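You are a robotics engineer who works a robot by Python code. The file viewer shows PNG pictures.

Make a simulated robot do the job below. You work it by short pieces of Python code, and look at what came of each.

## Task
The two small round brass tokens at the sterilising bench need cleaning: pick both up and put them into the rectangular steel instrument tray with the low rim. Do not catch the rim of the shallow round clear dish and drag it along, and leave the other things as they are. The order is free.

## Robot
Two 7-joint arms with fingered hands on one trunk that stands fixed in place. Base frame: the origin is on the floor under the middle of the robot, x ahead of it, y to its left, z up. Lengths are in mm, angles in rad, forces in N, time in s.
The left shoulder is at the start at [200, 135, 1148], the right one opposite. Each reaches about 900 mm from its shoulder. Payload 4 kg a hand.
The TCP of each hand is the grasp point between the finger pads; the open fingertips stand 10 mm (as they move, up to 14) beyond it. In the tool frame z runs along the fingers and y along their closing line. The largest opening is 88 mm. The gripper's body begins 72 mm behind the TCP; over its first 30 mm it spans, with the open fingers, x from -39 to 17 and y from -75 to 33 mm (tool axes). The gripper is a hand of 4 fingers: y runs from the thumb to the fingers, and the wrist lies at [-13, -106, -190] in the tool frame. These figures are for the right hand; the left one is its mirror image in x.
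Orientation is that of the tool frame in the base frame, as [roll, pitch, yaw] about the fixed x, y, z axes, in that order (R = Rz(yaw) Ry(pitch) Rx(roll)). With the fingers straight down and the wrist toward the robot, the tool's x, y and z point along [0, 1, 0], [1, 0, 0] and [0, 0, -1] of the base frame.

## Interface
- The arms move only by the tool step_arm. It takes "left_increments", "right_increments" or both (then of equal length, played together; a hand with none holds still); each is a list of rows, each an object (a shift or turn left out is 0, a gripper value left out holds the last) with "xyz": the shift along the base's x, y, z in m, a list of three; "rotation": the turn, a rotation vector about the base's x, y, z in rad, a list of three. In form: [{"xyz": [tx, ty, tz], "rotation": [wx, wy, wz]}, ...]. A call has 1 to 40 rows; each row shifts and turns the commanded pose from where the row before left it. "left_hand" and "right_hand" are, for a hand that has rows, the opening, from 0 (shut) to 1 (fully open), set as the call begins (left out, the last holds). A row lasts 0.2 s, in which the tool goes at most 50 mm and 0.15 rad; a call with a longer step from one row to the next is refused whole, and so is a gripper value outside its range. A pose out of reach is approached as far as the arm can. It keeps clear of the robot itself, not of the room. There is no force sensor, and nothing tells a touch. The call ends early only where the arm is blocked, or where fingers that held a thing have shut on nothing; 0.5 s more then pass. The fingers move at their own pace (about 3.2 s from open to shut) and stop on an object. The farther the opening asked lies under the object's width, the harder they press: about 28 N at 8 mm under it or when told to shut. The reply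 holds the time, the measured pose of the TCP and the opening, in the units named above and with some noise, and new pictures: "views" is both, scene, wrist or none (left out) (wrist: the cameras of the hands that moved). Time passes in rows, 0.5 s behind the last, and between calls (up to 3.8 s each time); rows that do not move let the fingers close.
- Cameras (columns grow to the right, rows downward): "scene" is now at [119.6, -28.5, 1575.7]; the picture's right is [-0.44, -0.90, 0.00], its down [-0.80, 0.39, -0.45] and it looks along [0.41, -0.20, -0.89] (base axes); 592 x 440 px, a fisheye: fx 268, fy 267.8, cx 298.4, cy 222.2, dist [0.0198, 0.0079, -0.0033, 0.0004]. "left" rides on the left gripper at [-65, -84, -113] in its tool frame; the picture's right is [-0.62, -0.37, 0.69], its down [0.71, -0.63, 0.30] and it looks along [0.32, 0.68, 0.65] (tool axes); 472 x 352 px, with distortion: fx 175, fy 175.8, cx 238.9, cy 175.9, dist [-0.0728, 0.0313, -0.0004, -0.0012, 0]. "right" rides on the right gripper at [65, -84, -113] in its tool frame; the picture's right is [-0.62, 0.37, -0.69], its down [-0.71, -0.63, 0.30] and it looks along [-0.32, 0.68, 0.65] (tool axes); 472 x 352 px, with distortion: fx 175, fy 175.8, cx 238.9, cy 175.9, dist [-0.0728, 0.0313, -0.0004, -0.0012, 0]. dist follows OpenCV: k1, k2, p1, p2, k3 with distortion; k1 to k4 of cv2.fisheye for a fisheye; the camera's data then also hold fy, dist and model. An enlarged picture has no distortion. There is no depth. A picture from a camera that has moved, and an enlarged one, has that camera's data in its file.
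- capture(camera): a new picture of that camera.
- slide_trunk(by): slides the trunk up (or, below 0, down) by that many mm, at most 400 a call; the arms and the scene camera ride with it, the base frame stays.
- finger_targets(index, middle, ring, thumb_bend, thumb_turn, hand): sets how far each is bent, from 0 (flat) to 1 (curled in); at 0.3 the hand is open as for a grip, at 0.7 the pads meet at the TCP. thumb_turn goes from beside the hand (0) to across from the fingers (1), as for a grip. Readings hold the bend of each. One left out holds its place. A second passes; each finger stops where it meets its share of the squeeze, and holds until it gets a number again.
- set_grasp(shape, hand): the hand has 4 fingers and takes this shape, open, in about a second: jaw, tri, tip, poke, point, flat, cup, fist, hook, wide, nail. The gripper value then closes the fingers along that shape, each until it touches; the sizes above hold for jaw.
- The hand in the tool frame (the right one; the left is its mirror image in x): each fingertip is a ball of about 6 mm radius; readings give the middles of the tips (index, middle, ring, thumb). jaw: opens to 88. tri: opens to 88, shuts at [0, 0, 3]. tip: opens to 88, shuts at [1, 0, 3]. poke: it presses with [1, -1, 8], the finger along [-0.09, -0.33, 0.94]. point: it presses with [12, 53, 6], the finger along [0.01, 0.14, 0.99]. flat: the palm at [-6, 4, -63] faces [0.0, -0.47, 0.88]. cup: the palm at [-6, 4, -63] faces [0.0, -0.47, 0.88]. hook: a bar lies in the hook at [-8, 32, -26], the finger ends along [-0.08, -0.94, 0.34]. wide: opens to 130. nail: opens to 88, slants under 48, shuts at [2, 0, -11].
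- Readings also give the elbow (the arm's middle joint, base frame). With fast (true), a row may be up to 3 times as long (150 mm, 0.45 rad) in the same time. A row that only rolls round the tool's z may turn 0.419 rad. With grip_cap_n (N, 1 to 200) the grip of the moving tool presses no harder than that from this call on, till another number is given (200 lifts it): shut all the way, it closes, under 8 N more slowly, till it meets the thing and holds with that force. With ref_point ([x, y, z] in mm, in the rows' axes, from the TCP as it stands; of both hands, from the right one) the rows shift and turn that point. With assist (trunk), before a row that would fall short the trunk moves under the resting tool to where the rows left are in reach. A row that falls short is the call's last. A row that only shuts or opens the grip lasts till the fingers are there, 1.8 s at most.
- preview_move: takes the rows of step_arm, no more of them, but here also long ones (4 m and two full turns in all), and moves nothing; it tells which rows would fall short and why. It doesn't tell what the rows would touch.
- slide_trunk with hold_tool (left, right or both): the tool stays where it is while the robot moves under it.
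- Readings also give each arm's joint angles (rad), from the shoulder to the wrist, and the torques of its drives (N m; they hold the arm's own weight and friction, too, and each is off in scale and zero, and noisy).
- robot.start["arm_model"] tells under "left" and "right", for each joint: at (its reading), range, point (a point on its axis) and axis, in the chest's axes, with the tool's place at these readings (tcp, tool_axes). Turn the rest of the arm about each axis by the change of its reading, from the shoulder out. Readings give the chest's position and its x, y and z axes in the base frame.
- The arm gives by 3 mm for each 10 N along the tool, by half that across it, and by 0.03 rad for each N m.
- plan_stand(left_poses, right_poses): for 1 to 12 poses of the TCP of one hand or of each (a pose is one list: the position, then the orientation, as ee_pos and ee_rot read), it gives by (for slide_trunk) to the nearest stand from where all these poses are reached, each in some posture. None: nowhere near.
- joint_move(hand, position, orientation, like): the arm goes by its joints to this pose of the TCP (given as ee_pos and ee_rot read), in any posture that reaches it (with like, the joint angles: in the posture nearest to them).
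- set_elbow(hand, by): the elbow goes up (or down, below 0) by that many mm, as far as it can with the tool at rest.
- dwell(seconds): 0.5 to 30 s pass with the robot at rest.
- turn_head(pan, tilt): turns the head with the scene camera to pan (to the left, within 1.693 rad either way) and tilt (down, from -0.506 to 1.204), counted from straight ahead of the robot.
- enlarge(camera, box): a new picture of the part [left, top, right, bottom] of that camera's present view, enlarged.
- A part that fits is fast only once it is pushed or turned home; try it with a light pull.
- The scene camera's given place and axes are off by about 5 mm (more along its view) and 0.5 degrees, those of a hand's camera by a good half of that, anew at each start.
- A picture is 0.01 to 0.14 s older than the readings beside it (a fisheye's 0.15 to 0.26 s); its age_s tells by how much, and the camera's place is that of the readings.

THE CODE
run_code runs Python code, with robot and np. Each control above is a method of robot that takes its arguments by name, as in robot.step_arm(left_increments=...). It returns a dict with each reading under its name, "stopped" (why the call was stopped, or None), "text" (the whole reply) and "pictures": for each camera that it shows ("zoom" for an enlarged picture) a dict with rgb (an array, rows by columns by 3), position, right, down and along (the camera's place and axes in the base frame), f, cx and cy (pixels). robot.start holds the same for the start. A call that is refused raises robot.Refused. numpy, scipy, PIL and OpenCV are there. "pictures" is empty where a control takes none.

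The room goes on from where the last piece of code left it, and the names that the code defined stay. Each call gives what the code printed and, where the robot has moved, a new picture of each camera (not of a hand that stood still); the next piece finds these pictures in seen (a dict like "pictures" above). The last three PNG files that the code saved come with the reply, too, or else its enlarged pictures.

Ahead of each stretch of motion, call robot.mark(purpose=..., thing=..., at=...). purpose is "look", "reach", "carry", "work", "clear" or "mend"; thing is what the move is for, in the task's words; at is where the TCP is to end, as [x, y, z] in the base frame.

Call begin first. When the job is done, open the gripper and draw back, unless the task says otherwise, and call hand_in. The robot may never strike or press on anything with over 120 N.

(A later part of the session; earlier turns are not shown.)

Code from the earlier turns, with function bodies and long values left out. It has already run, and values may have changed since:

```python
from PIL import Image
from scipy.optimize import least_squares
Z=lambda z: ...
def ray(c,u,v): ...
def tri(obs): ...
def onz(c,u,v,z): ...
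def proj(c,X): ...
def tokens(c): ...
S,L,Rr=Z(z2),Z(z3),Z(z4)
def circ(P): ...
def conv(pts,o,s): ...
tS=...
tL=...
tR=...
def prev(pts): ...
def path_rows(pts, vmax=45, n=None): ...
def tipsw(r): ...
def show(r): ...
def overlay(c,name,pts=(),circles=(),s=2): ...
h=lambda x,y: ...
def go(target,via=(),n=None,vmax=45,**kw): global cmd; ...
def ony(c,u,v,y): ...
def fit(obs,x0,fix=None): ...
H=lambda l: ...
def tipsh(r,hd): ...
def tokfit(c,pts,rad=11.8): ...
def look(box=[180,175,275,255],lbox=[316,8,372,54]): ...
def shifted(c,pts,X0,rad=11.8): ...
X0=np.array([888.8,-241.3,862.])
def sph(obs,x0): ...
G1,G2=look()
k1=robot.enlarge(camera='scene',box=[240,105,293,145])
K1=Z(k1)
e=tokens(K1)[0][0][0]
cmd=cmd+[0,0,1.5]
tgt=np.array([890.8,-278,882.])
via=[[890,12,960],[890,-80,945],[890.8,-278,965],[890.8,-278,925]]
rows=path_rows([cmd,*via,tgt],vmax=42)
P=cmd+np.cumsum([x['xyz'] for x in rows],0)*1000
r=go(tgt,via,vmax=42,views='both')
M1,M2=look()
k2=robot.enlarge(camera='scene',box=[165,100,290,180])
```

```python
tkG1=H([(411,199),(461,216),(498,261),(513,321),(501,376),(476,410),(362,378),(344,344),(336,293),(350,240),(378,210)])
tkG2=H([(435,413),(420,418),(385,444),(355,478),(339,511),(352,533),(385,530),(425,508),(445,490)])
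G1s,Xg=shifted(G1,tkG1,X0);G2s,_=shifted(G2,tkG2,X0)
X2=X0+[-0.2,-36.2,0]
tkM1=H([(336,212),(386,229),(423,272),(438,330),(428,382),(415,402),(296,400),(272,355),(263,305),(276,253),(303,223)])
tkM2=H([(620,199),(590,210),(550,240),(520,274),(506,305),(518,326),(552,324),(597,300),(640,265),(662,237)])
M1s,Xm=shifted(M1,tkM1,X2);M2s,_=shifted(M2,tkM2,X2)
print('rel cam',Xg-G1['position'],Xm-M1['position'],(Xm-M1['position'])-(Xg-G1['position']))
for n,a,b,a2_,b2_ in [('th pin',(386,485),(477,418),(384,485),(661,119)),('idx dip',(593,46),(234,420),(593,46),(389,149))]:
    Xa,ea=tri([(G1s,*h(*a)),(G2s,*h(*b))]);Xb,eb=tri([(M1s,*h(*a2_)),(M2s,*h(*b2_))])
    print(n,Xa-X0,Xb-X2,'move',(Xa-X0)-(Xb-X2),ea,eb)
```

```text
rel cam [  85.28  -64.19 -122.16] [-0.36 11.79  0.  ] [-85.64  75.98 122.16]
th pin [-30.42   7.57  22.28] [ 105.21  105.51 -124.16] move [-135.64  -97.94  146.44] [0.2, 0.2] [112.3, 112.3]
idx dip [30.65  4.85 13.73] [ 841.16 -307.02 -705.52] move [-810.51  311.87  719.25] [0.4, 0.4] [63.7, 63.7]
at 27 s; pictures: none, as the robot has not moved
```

```python
def tokfit(c,pts,rad=11.8):
    q0=circ(np.array([onz(c,u,v,862) for u,v in pts]))
    return least_squares(lambda q:[np.linalg.norm(onz(c,u,v,q[2])[:2]-q[:2])-rad for u,v in pts],[q0[0],q0[1],862]).x
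M1s,Xm=shifted(M1,tkM1,X2);M2s,_=shifted(M2,tkM2,X2)
print(Xg,Xm,'rel cam',Xg-G1['position'],Xm-M1['position'],(Xm-M1['position'])-(Xg-G1['position']))
for n,a,b,a2_,b2_ in [('th pin',(386,485),(477,418),(384,485),(661,119)),('idx dip',(593,46),(234,420),(593,46),(389,149))]:
    Xa,ea=tri([(G1s,*h(*a)),(G2s,*h(*b))]);Xb,eb=tri([(M1s,*h(*a2_)),(M2s,*h(*b2_))])
    print(n,Xa-X0,Xb-X2,'move',(Xa-X0)-(Xb-X2),ea,eb)
print(G1s['position']-X0-(M1s['position']-X2))
```

```text
[ 889.78 -242.19  864.14] [ 889.37 -276.87  862.86] rel cam [  85.28  -64.19 -122.16] [  85.77  -62.77 -132.44] [  0.49   1.42 -10.28]
th pin [-30.42   7.57  22.28] [-29.87   5.6   32.02] move [-0.55  1.97 -9.74] [0.2, 0.2] [0.3, 0.3]
idx dip [30.65  4.85 13.73] [30.99  2.96 24.25] move [ -0.34   1.89 -10.52] [0.4, 0.4] [0.6, 0.6]
[  0.35   1.53 -10.12]
at 27 s; pictures: none, as the robot has not moved
```

```python
robot.mark(purpose='reach',thing='second brass token',at=[890.6,-276,871])
r=go([890.6,-276,871],n=4,views='wrist');r_i=r
N1,N2=look()
Image.open('o1.png').save('o3.png')
ok=r['right_ee_pos'][2]<875.2 and r['right_joint torques'][1]>-20.3
print('ok',ok)
if ok:
    r=robot.step_arm(right_increments=[{'xyz':[0,0,0]}],right_hand=0,grip_cap_n=5);show(r)
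    if r['right_width']>11:
        robot.mark(purpose='carry',thing='second brass token',at=[890,-26,875])
        r=robot.step_arm(right_increments=[{'xyz':[0,0,0.004]},{'xyz':[0,0,0.008]}],views='wrist');cmd=cmd+[0,0,12];show(r)
    O1,O2=look()
```

```text
stopped None
clock 28.1
right_ee_pos [889.8, -276.8, 874.3]
right_ee_rot [3.119, -0.004, 1.568]
right_width 28.5
right_bend [0.57, 0.93, 0.95, 0.57, 1.0]
right_fingertips [[0.0, 20.2, 2.9], [-7.4, -3.6, -39.6], [-21.3, -7.1, -46.7], [0.3, -21.5, 2.4]]
right_joint angles [0.346, 1.161, 0.161, 1.19, 0.353, 0.166, -0.66]
right_joint torques [0.19, -18.68, 0.95, -4.59, -0.03, -0.05, -0.04]
right_elbow [529.2, -246.0, 1258.8]
chest position [202.1, -0.6, 1147.7]
tips base [[ 910.06 -276.85  871.86]
 [ 885.29 -284.35  913.78]
 [ 881.59 -298.26  920.74]
 [ 868.36 -276.43  871.42]]
T [ 887.8 -277.4  873.3]
ok True
stopped None
clock 29.6
right_ee_pos [890.0, -276.8, 874.6]
right_ee_rot [3.119, -0.002, 1.568]
right_width 13.4
right_bend [0.67, 0.97, 0.98, 0.63, 1.0]
right_fingertips [[0.6, 8.5, 2.9], [-6.3, -3.3, -44.2], [-20.9, -5.5, -50.5], [-0.3, -12.3, 2.3]]
right_joint angles [0.346, 1.161, 0.161, 1.19, 0.353, 0.164, -0.66]
right_joint torques [-0.19, -18.52, 0.75, -4.12, 0.0, -0.07, -0.07]
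right_elbow [529.4, -247.5, 1258.9]
chest position [202.1, -0.6, 1147.5]
tips base [[ 898.57 -276.22  871.89]
 [ 885.68 -283.18  918.7 ]
 [ 883.3  -297.78  924.92]
 [ 877.75 -277.06  872.02]]
stopped None
clock 30.5
right_ee_pos [889.7, -277.1, 881.9]
right_ee_rot [3.119, -0.004, 1.568]
right_width 10.6
right_bend [0.67, 0.98, 1.0, 0.64, 1.0]
right_fingertips [[0.6, 8.5, 2.9], [-7.0, -2.4, -46.2], [-20.6, -4.2, -52.6], [-0.3, -12.3, 2.3]]
right_joint angles [0.346, 1.141, 0.155, 1.201, 0.353, 0.175, -0.654]
right_joint torques [-0.2, -21.42, 1.12, -6.43, 0.08, -0.35, -0.03]
right_elbow [525.4, -241.7, 1265.4]
chest position [202.2, -0.6, 1147.5]
tips base [[ 898.27 -276.51  879.2 ]
 [ 886.24 -284.27  928.01]
 [ 884.25 -297.89  934.31]
 [ 877.45 -277.36  879.32]]
T [ 887.1 -277.6  882.7]
at 31 s; pictures: scene, right, o3.png, o1.png, o2.png
```

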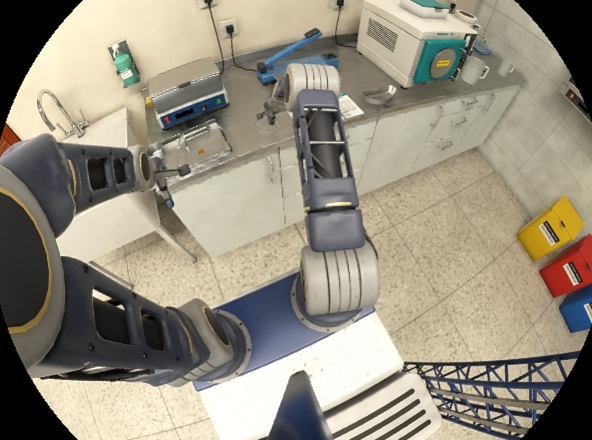

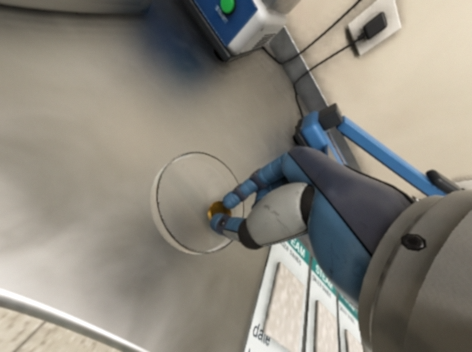

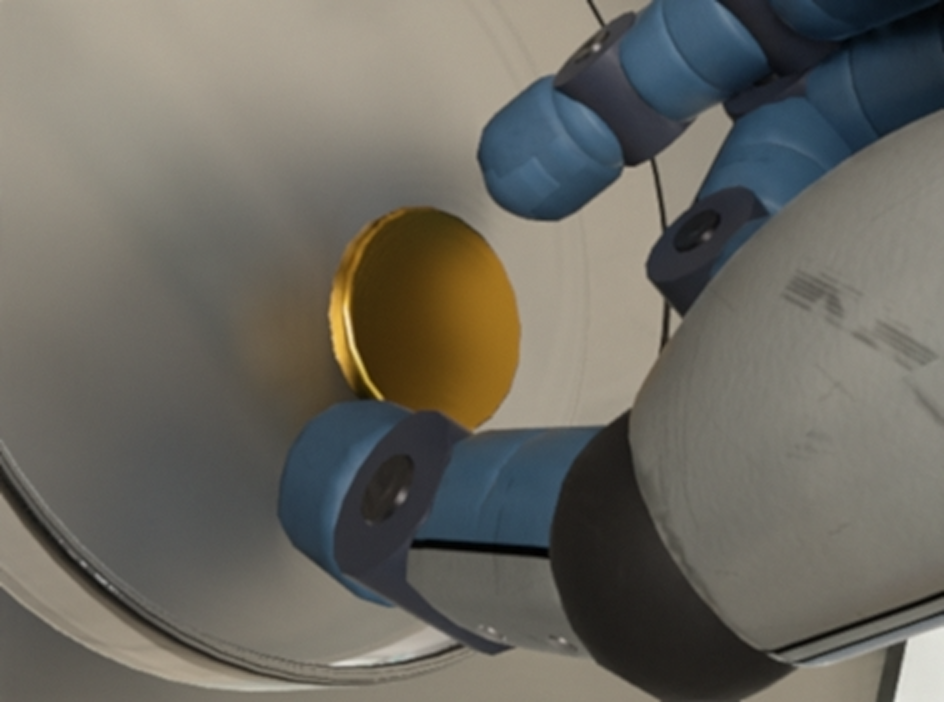

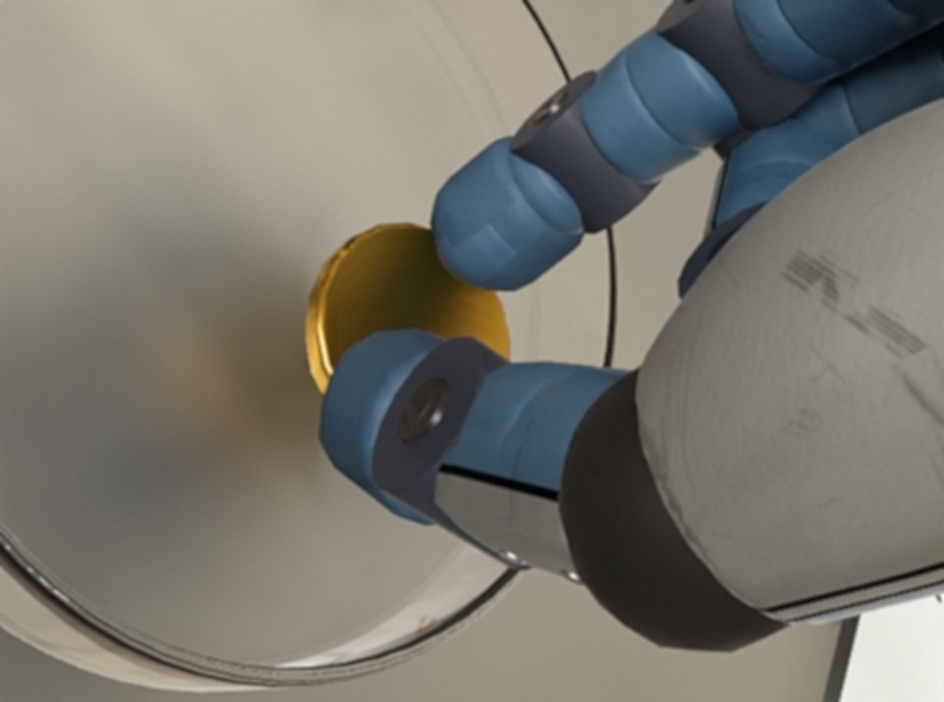

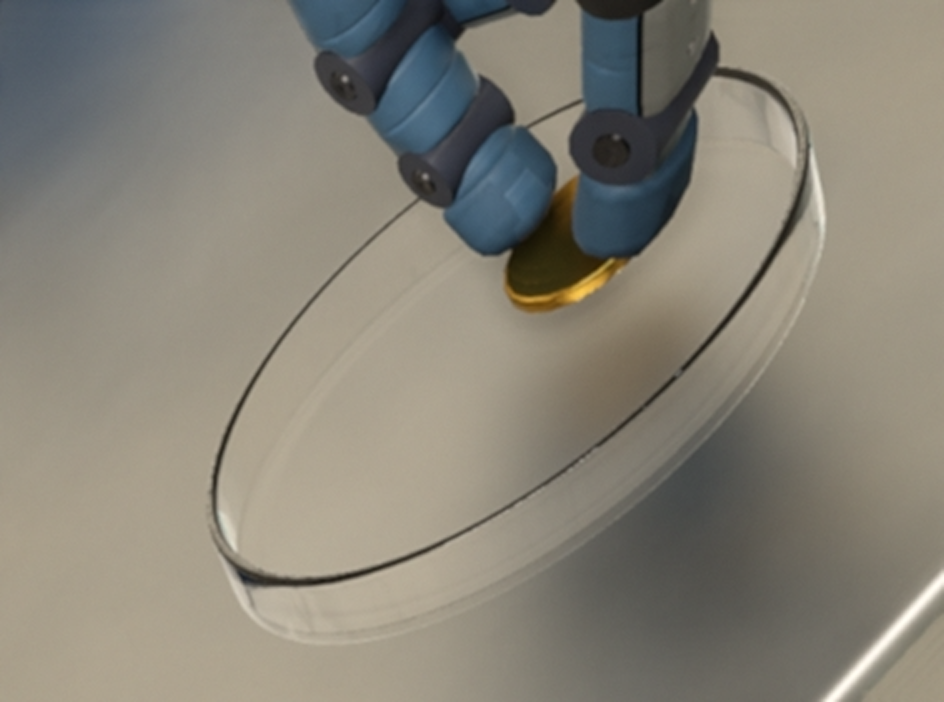

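```python
tgt=np.array([890,-26,874.5]);via=[[890.6,-276,955],[890,-185,935],[890,-26,975],[890,-26,930]]
rows=path_rows([cmd,*via,tgt],vmax=35)
P=cmd+np.cumsum([x['xyz'] for x in rows],0)*1000
assert all(p[2]>920 for p in P if -130<p[1]<-45)
robot.mark(purpose='carry',thing='second brass token',at=tgt.tolist())
r=go(tgt,via,vmax=35,views='wrist');r_j=r
P1,P2=look(box=[150,155,290,265],lbox=[245,80,320,136])
```

```text
stopped None
clock 33.6
right_ee_pos [890.1, -24.5, 875.3]
right_ee_rot [3.119, -0.004, 1.568]
right_width 12.8
right_bend [0.68, 0.97, 0.99, 0.64, 1.0]
right_fingertips [[0.6, 8.5, 2.9], [-7.4, -3.0, -45.1], [-20.6, -5.3, -52.5], [-0.3, -12.3, 2.3]]
right_joint angles [-0.297, 1.133, -0.23, 1.271, 0.456, 0.103, -0.169]
right_joint torques [0.47, -20.34, -1.05, -4.86, -0.08, -0.38, -0.11]
right_elbow [531.1, -42.0, 1268.5]
chest position [202.2, -0.2, 1147.6]
tips base [[898.67 -23.91 872.6 ]
 [886.06 -32.07 920.29]
 [883.56 -45.29 927.58]
 [877.85 -24.76 872.72]]
T [887.9 -25.6 874.6]
at 34 s; pictures: scene, right, o1.png, o2.png
```

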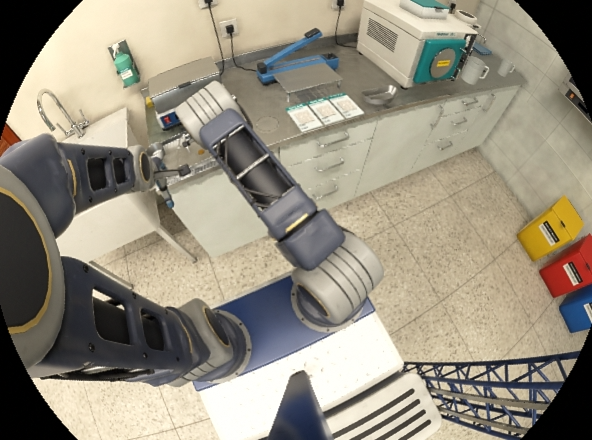

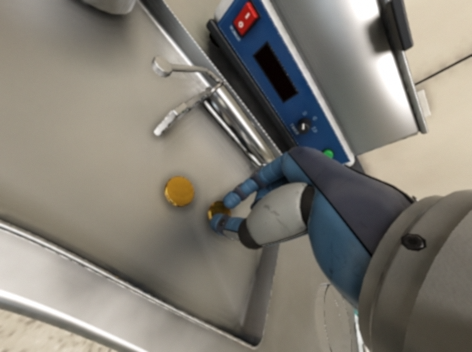

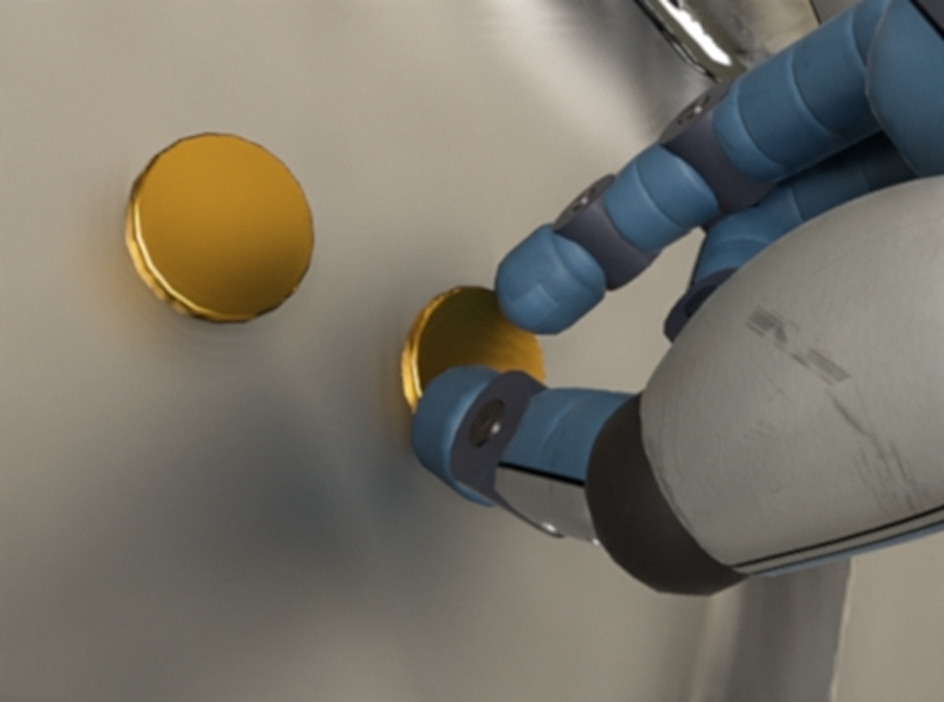

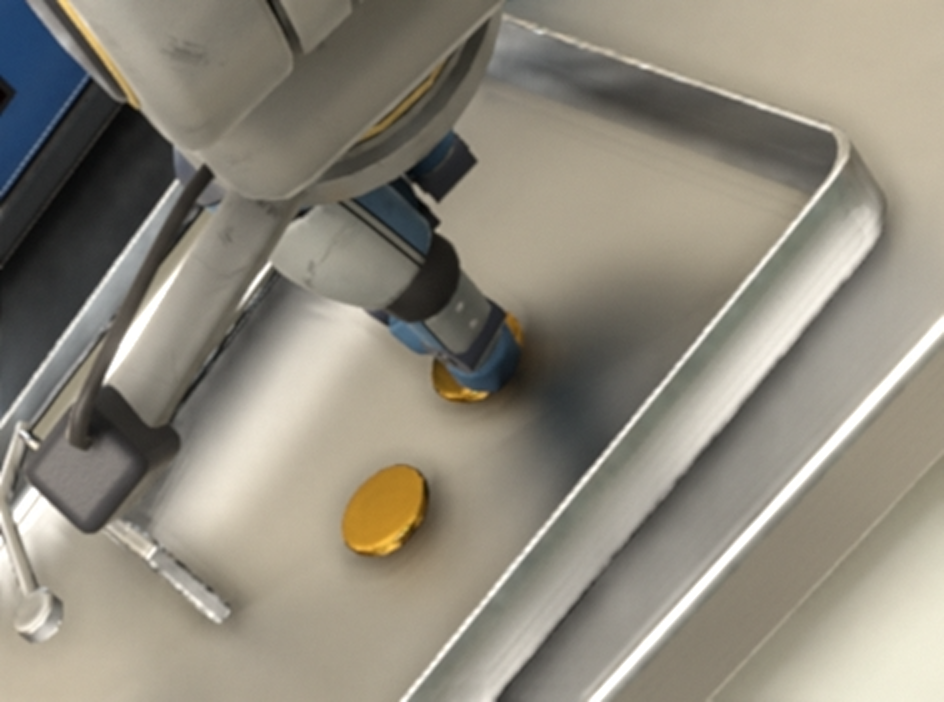

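```python
end=[770,-150,1020]
robot.mark(purpose='clear',thing='second brass token',at=end)
r=robot.step_arm(right_increments=[{'xyz':[0,0,0]},{'xyz':[0,0,0.0005]},{'xyz':[0,0,0.001]}],right_hand=28/88);cmd=cmd+[0,0,1.5]
assert r['right_width']>23
r=go(end,[[890,-26,975],[850,-70,1000]],vmax=42,right_hand=1,views='both')
q1=robot.enlarge(camera='scene',box=[140,90,300,210])
q2=robot.enlarge(camera='left',box=[190,60,350,200])
q3=robot.enlarge(camera='right',box=[40,0,340,225])
```

```text
stopped None
clock 37.7
right_ee_pos [771.2, -149.1, 1019.4]
right_ee_rot [3.118, -0.001, 1.571]
right_width 84.4
right_bend [0.32, 0.93, 0.95, 0.3, 0.97]
right_fingertips [[0.4, 47.6, 3.5], [-8.4, -2.7, -39.9], [-21.2, -5.7, -47.0], [-0.8, -50.0, 0.4]]
right_joint angles [0.106, 0.574, 0.061, 1.876, 0.33, 0.024, -0.391]
right_joint torques [0.2, -16.29, 0.74, -5.53, -0.07, -0.36, -0.07]
right_elbow [426.5, -158.0, 1431.5]
chest position [202.1, -0.4, 1147.5]
tips base [[ 818.87 -148.69 1017.02]
 [ 767.56 -157.54 1059.22]
 [ 764.4  -170.35 1066.23]
 [ 721.22 -149.91 1017.82]]
at 38 s; pictures: scene, right, 099_zoom.png, 100_zoom.png, 101_zoom.png
```

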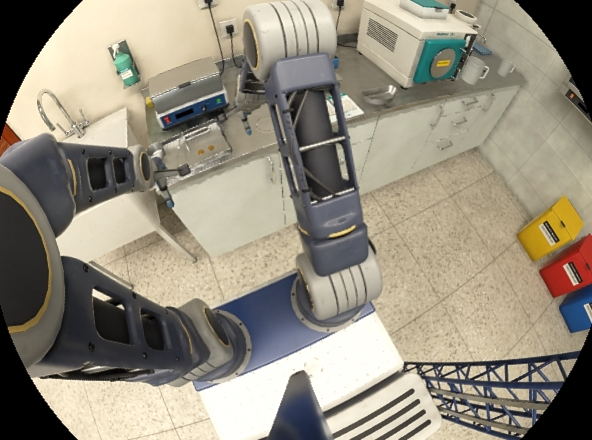

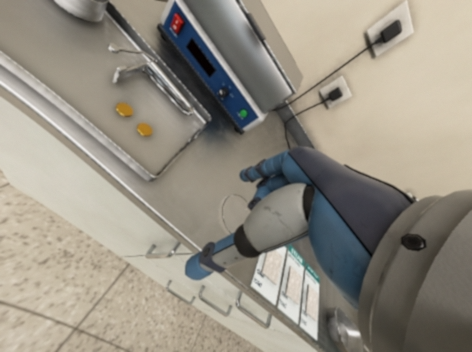

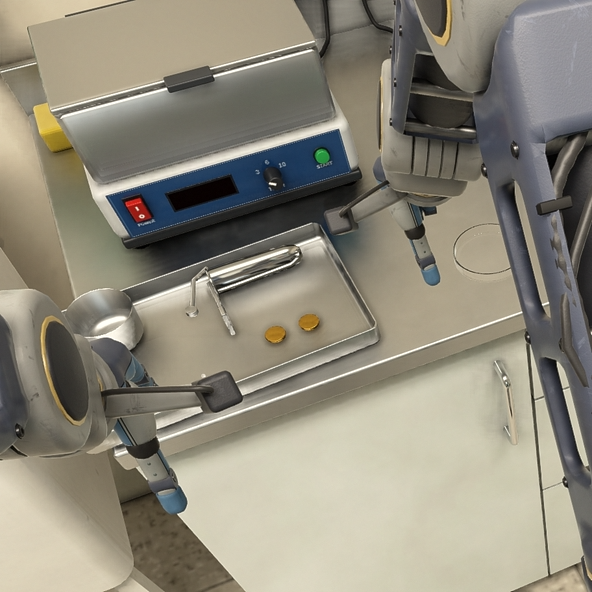

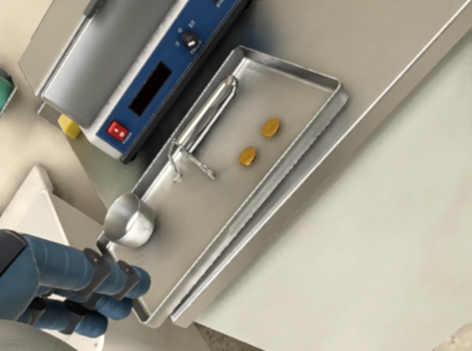

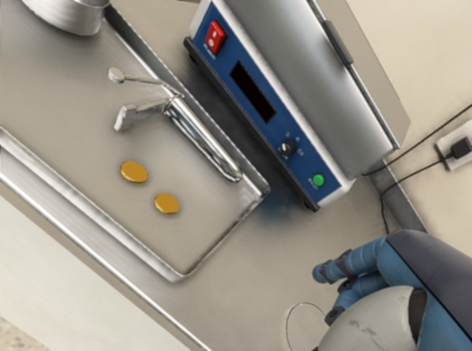

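Request:
hand_in()

```text
Handed in.
```

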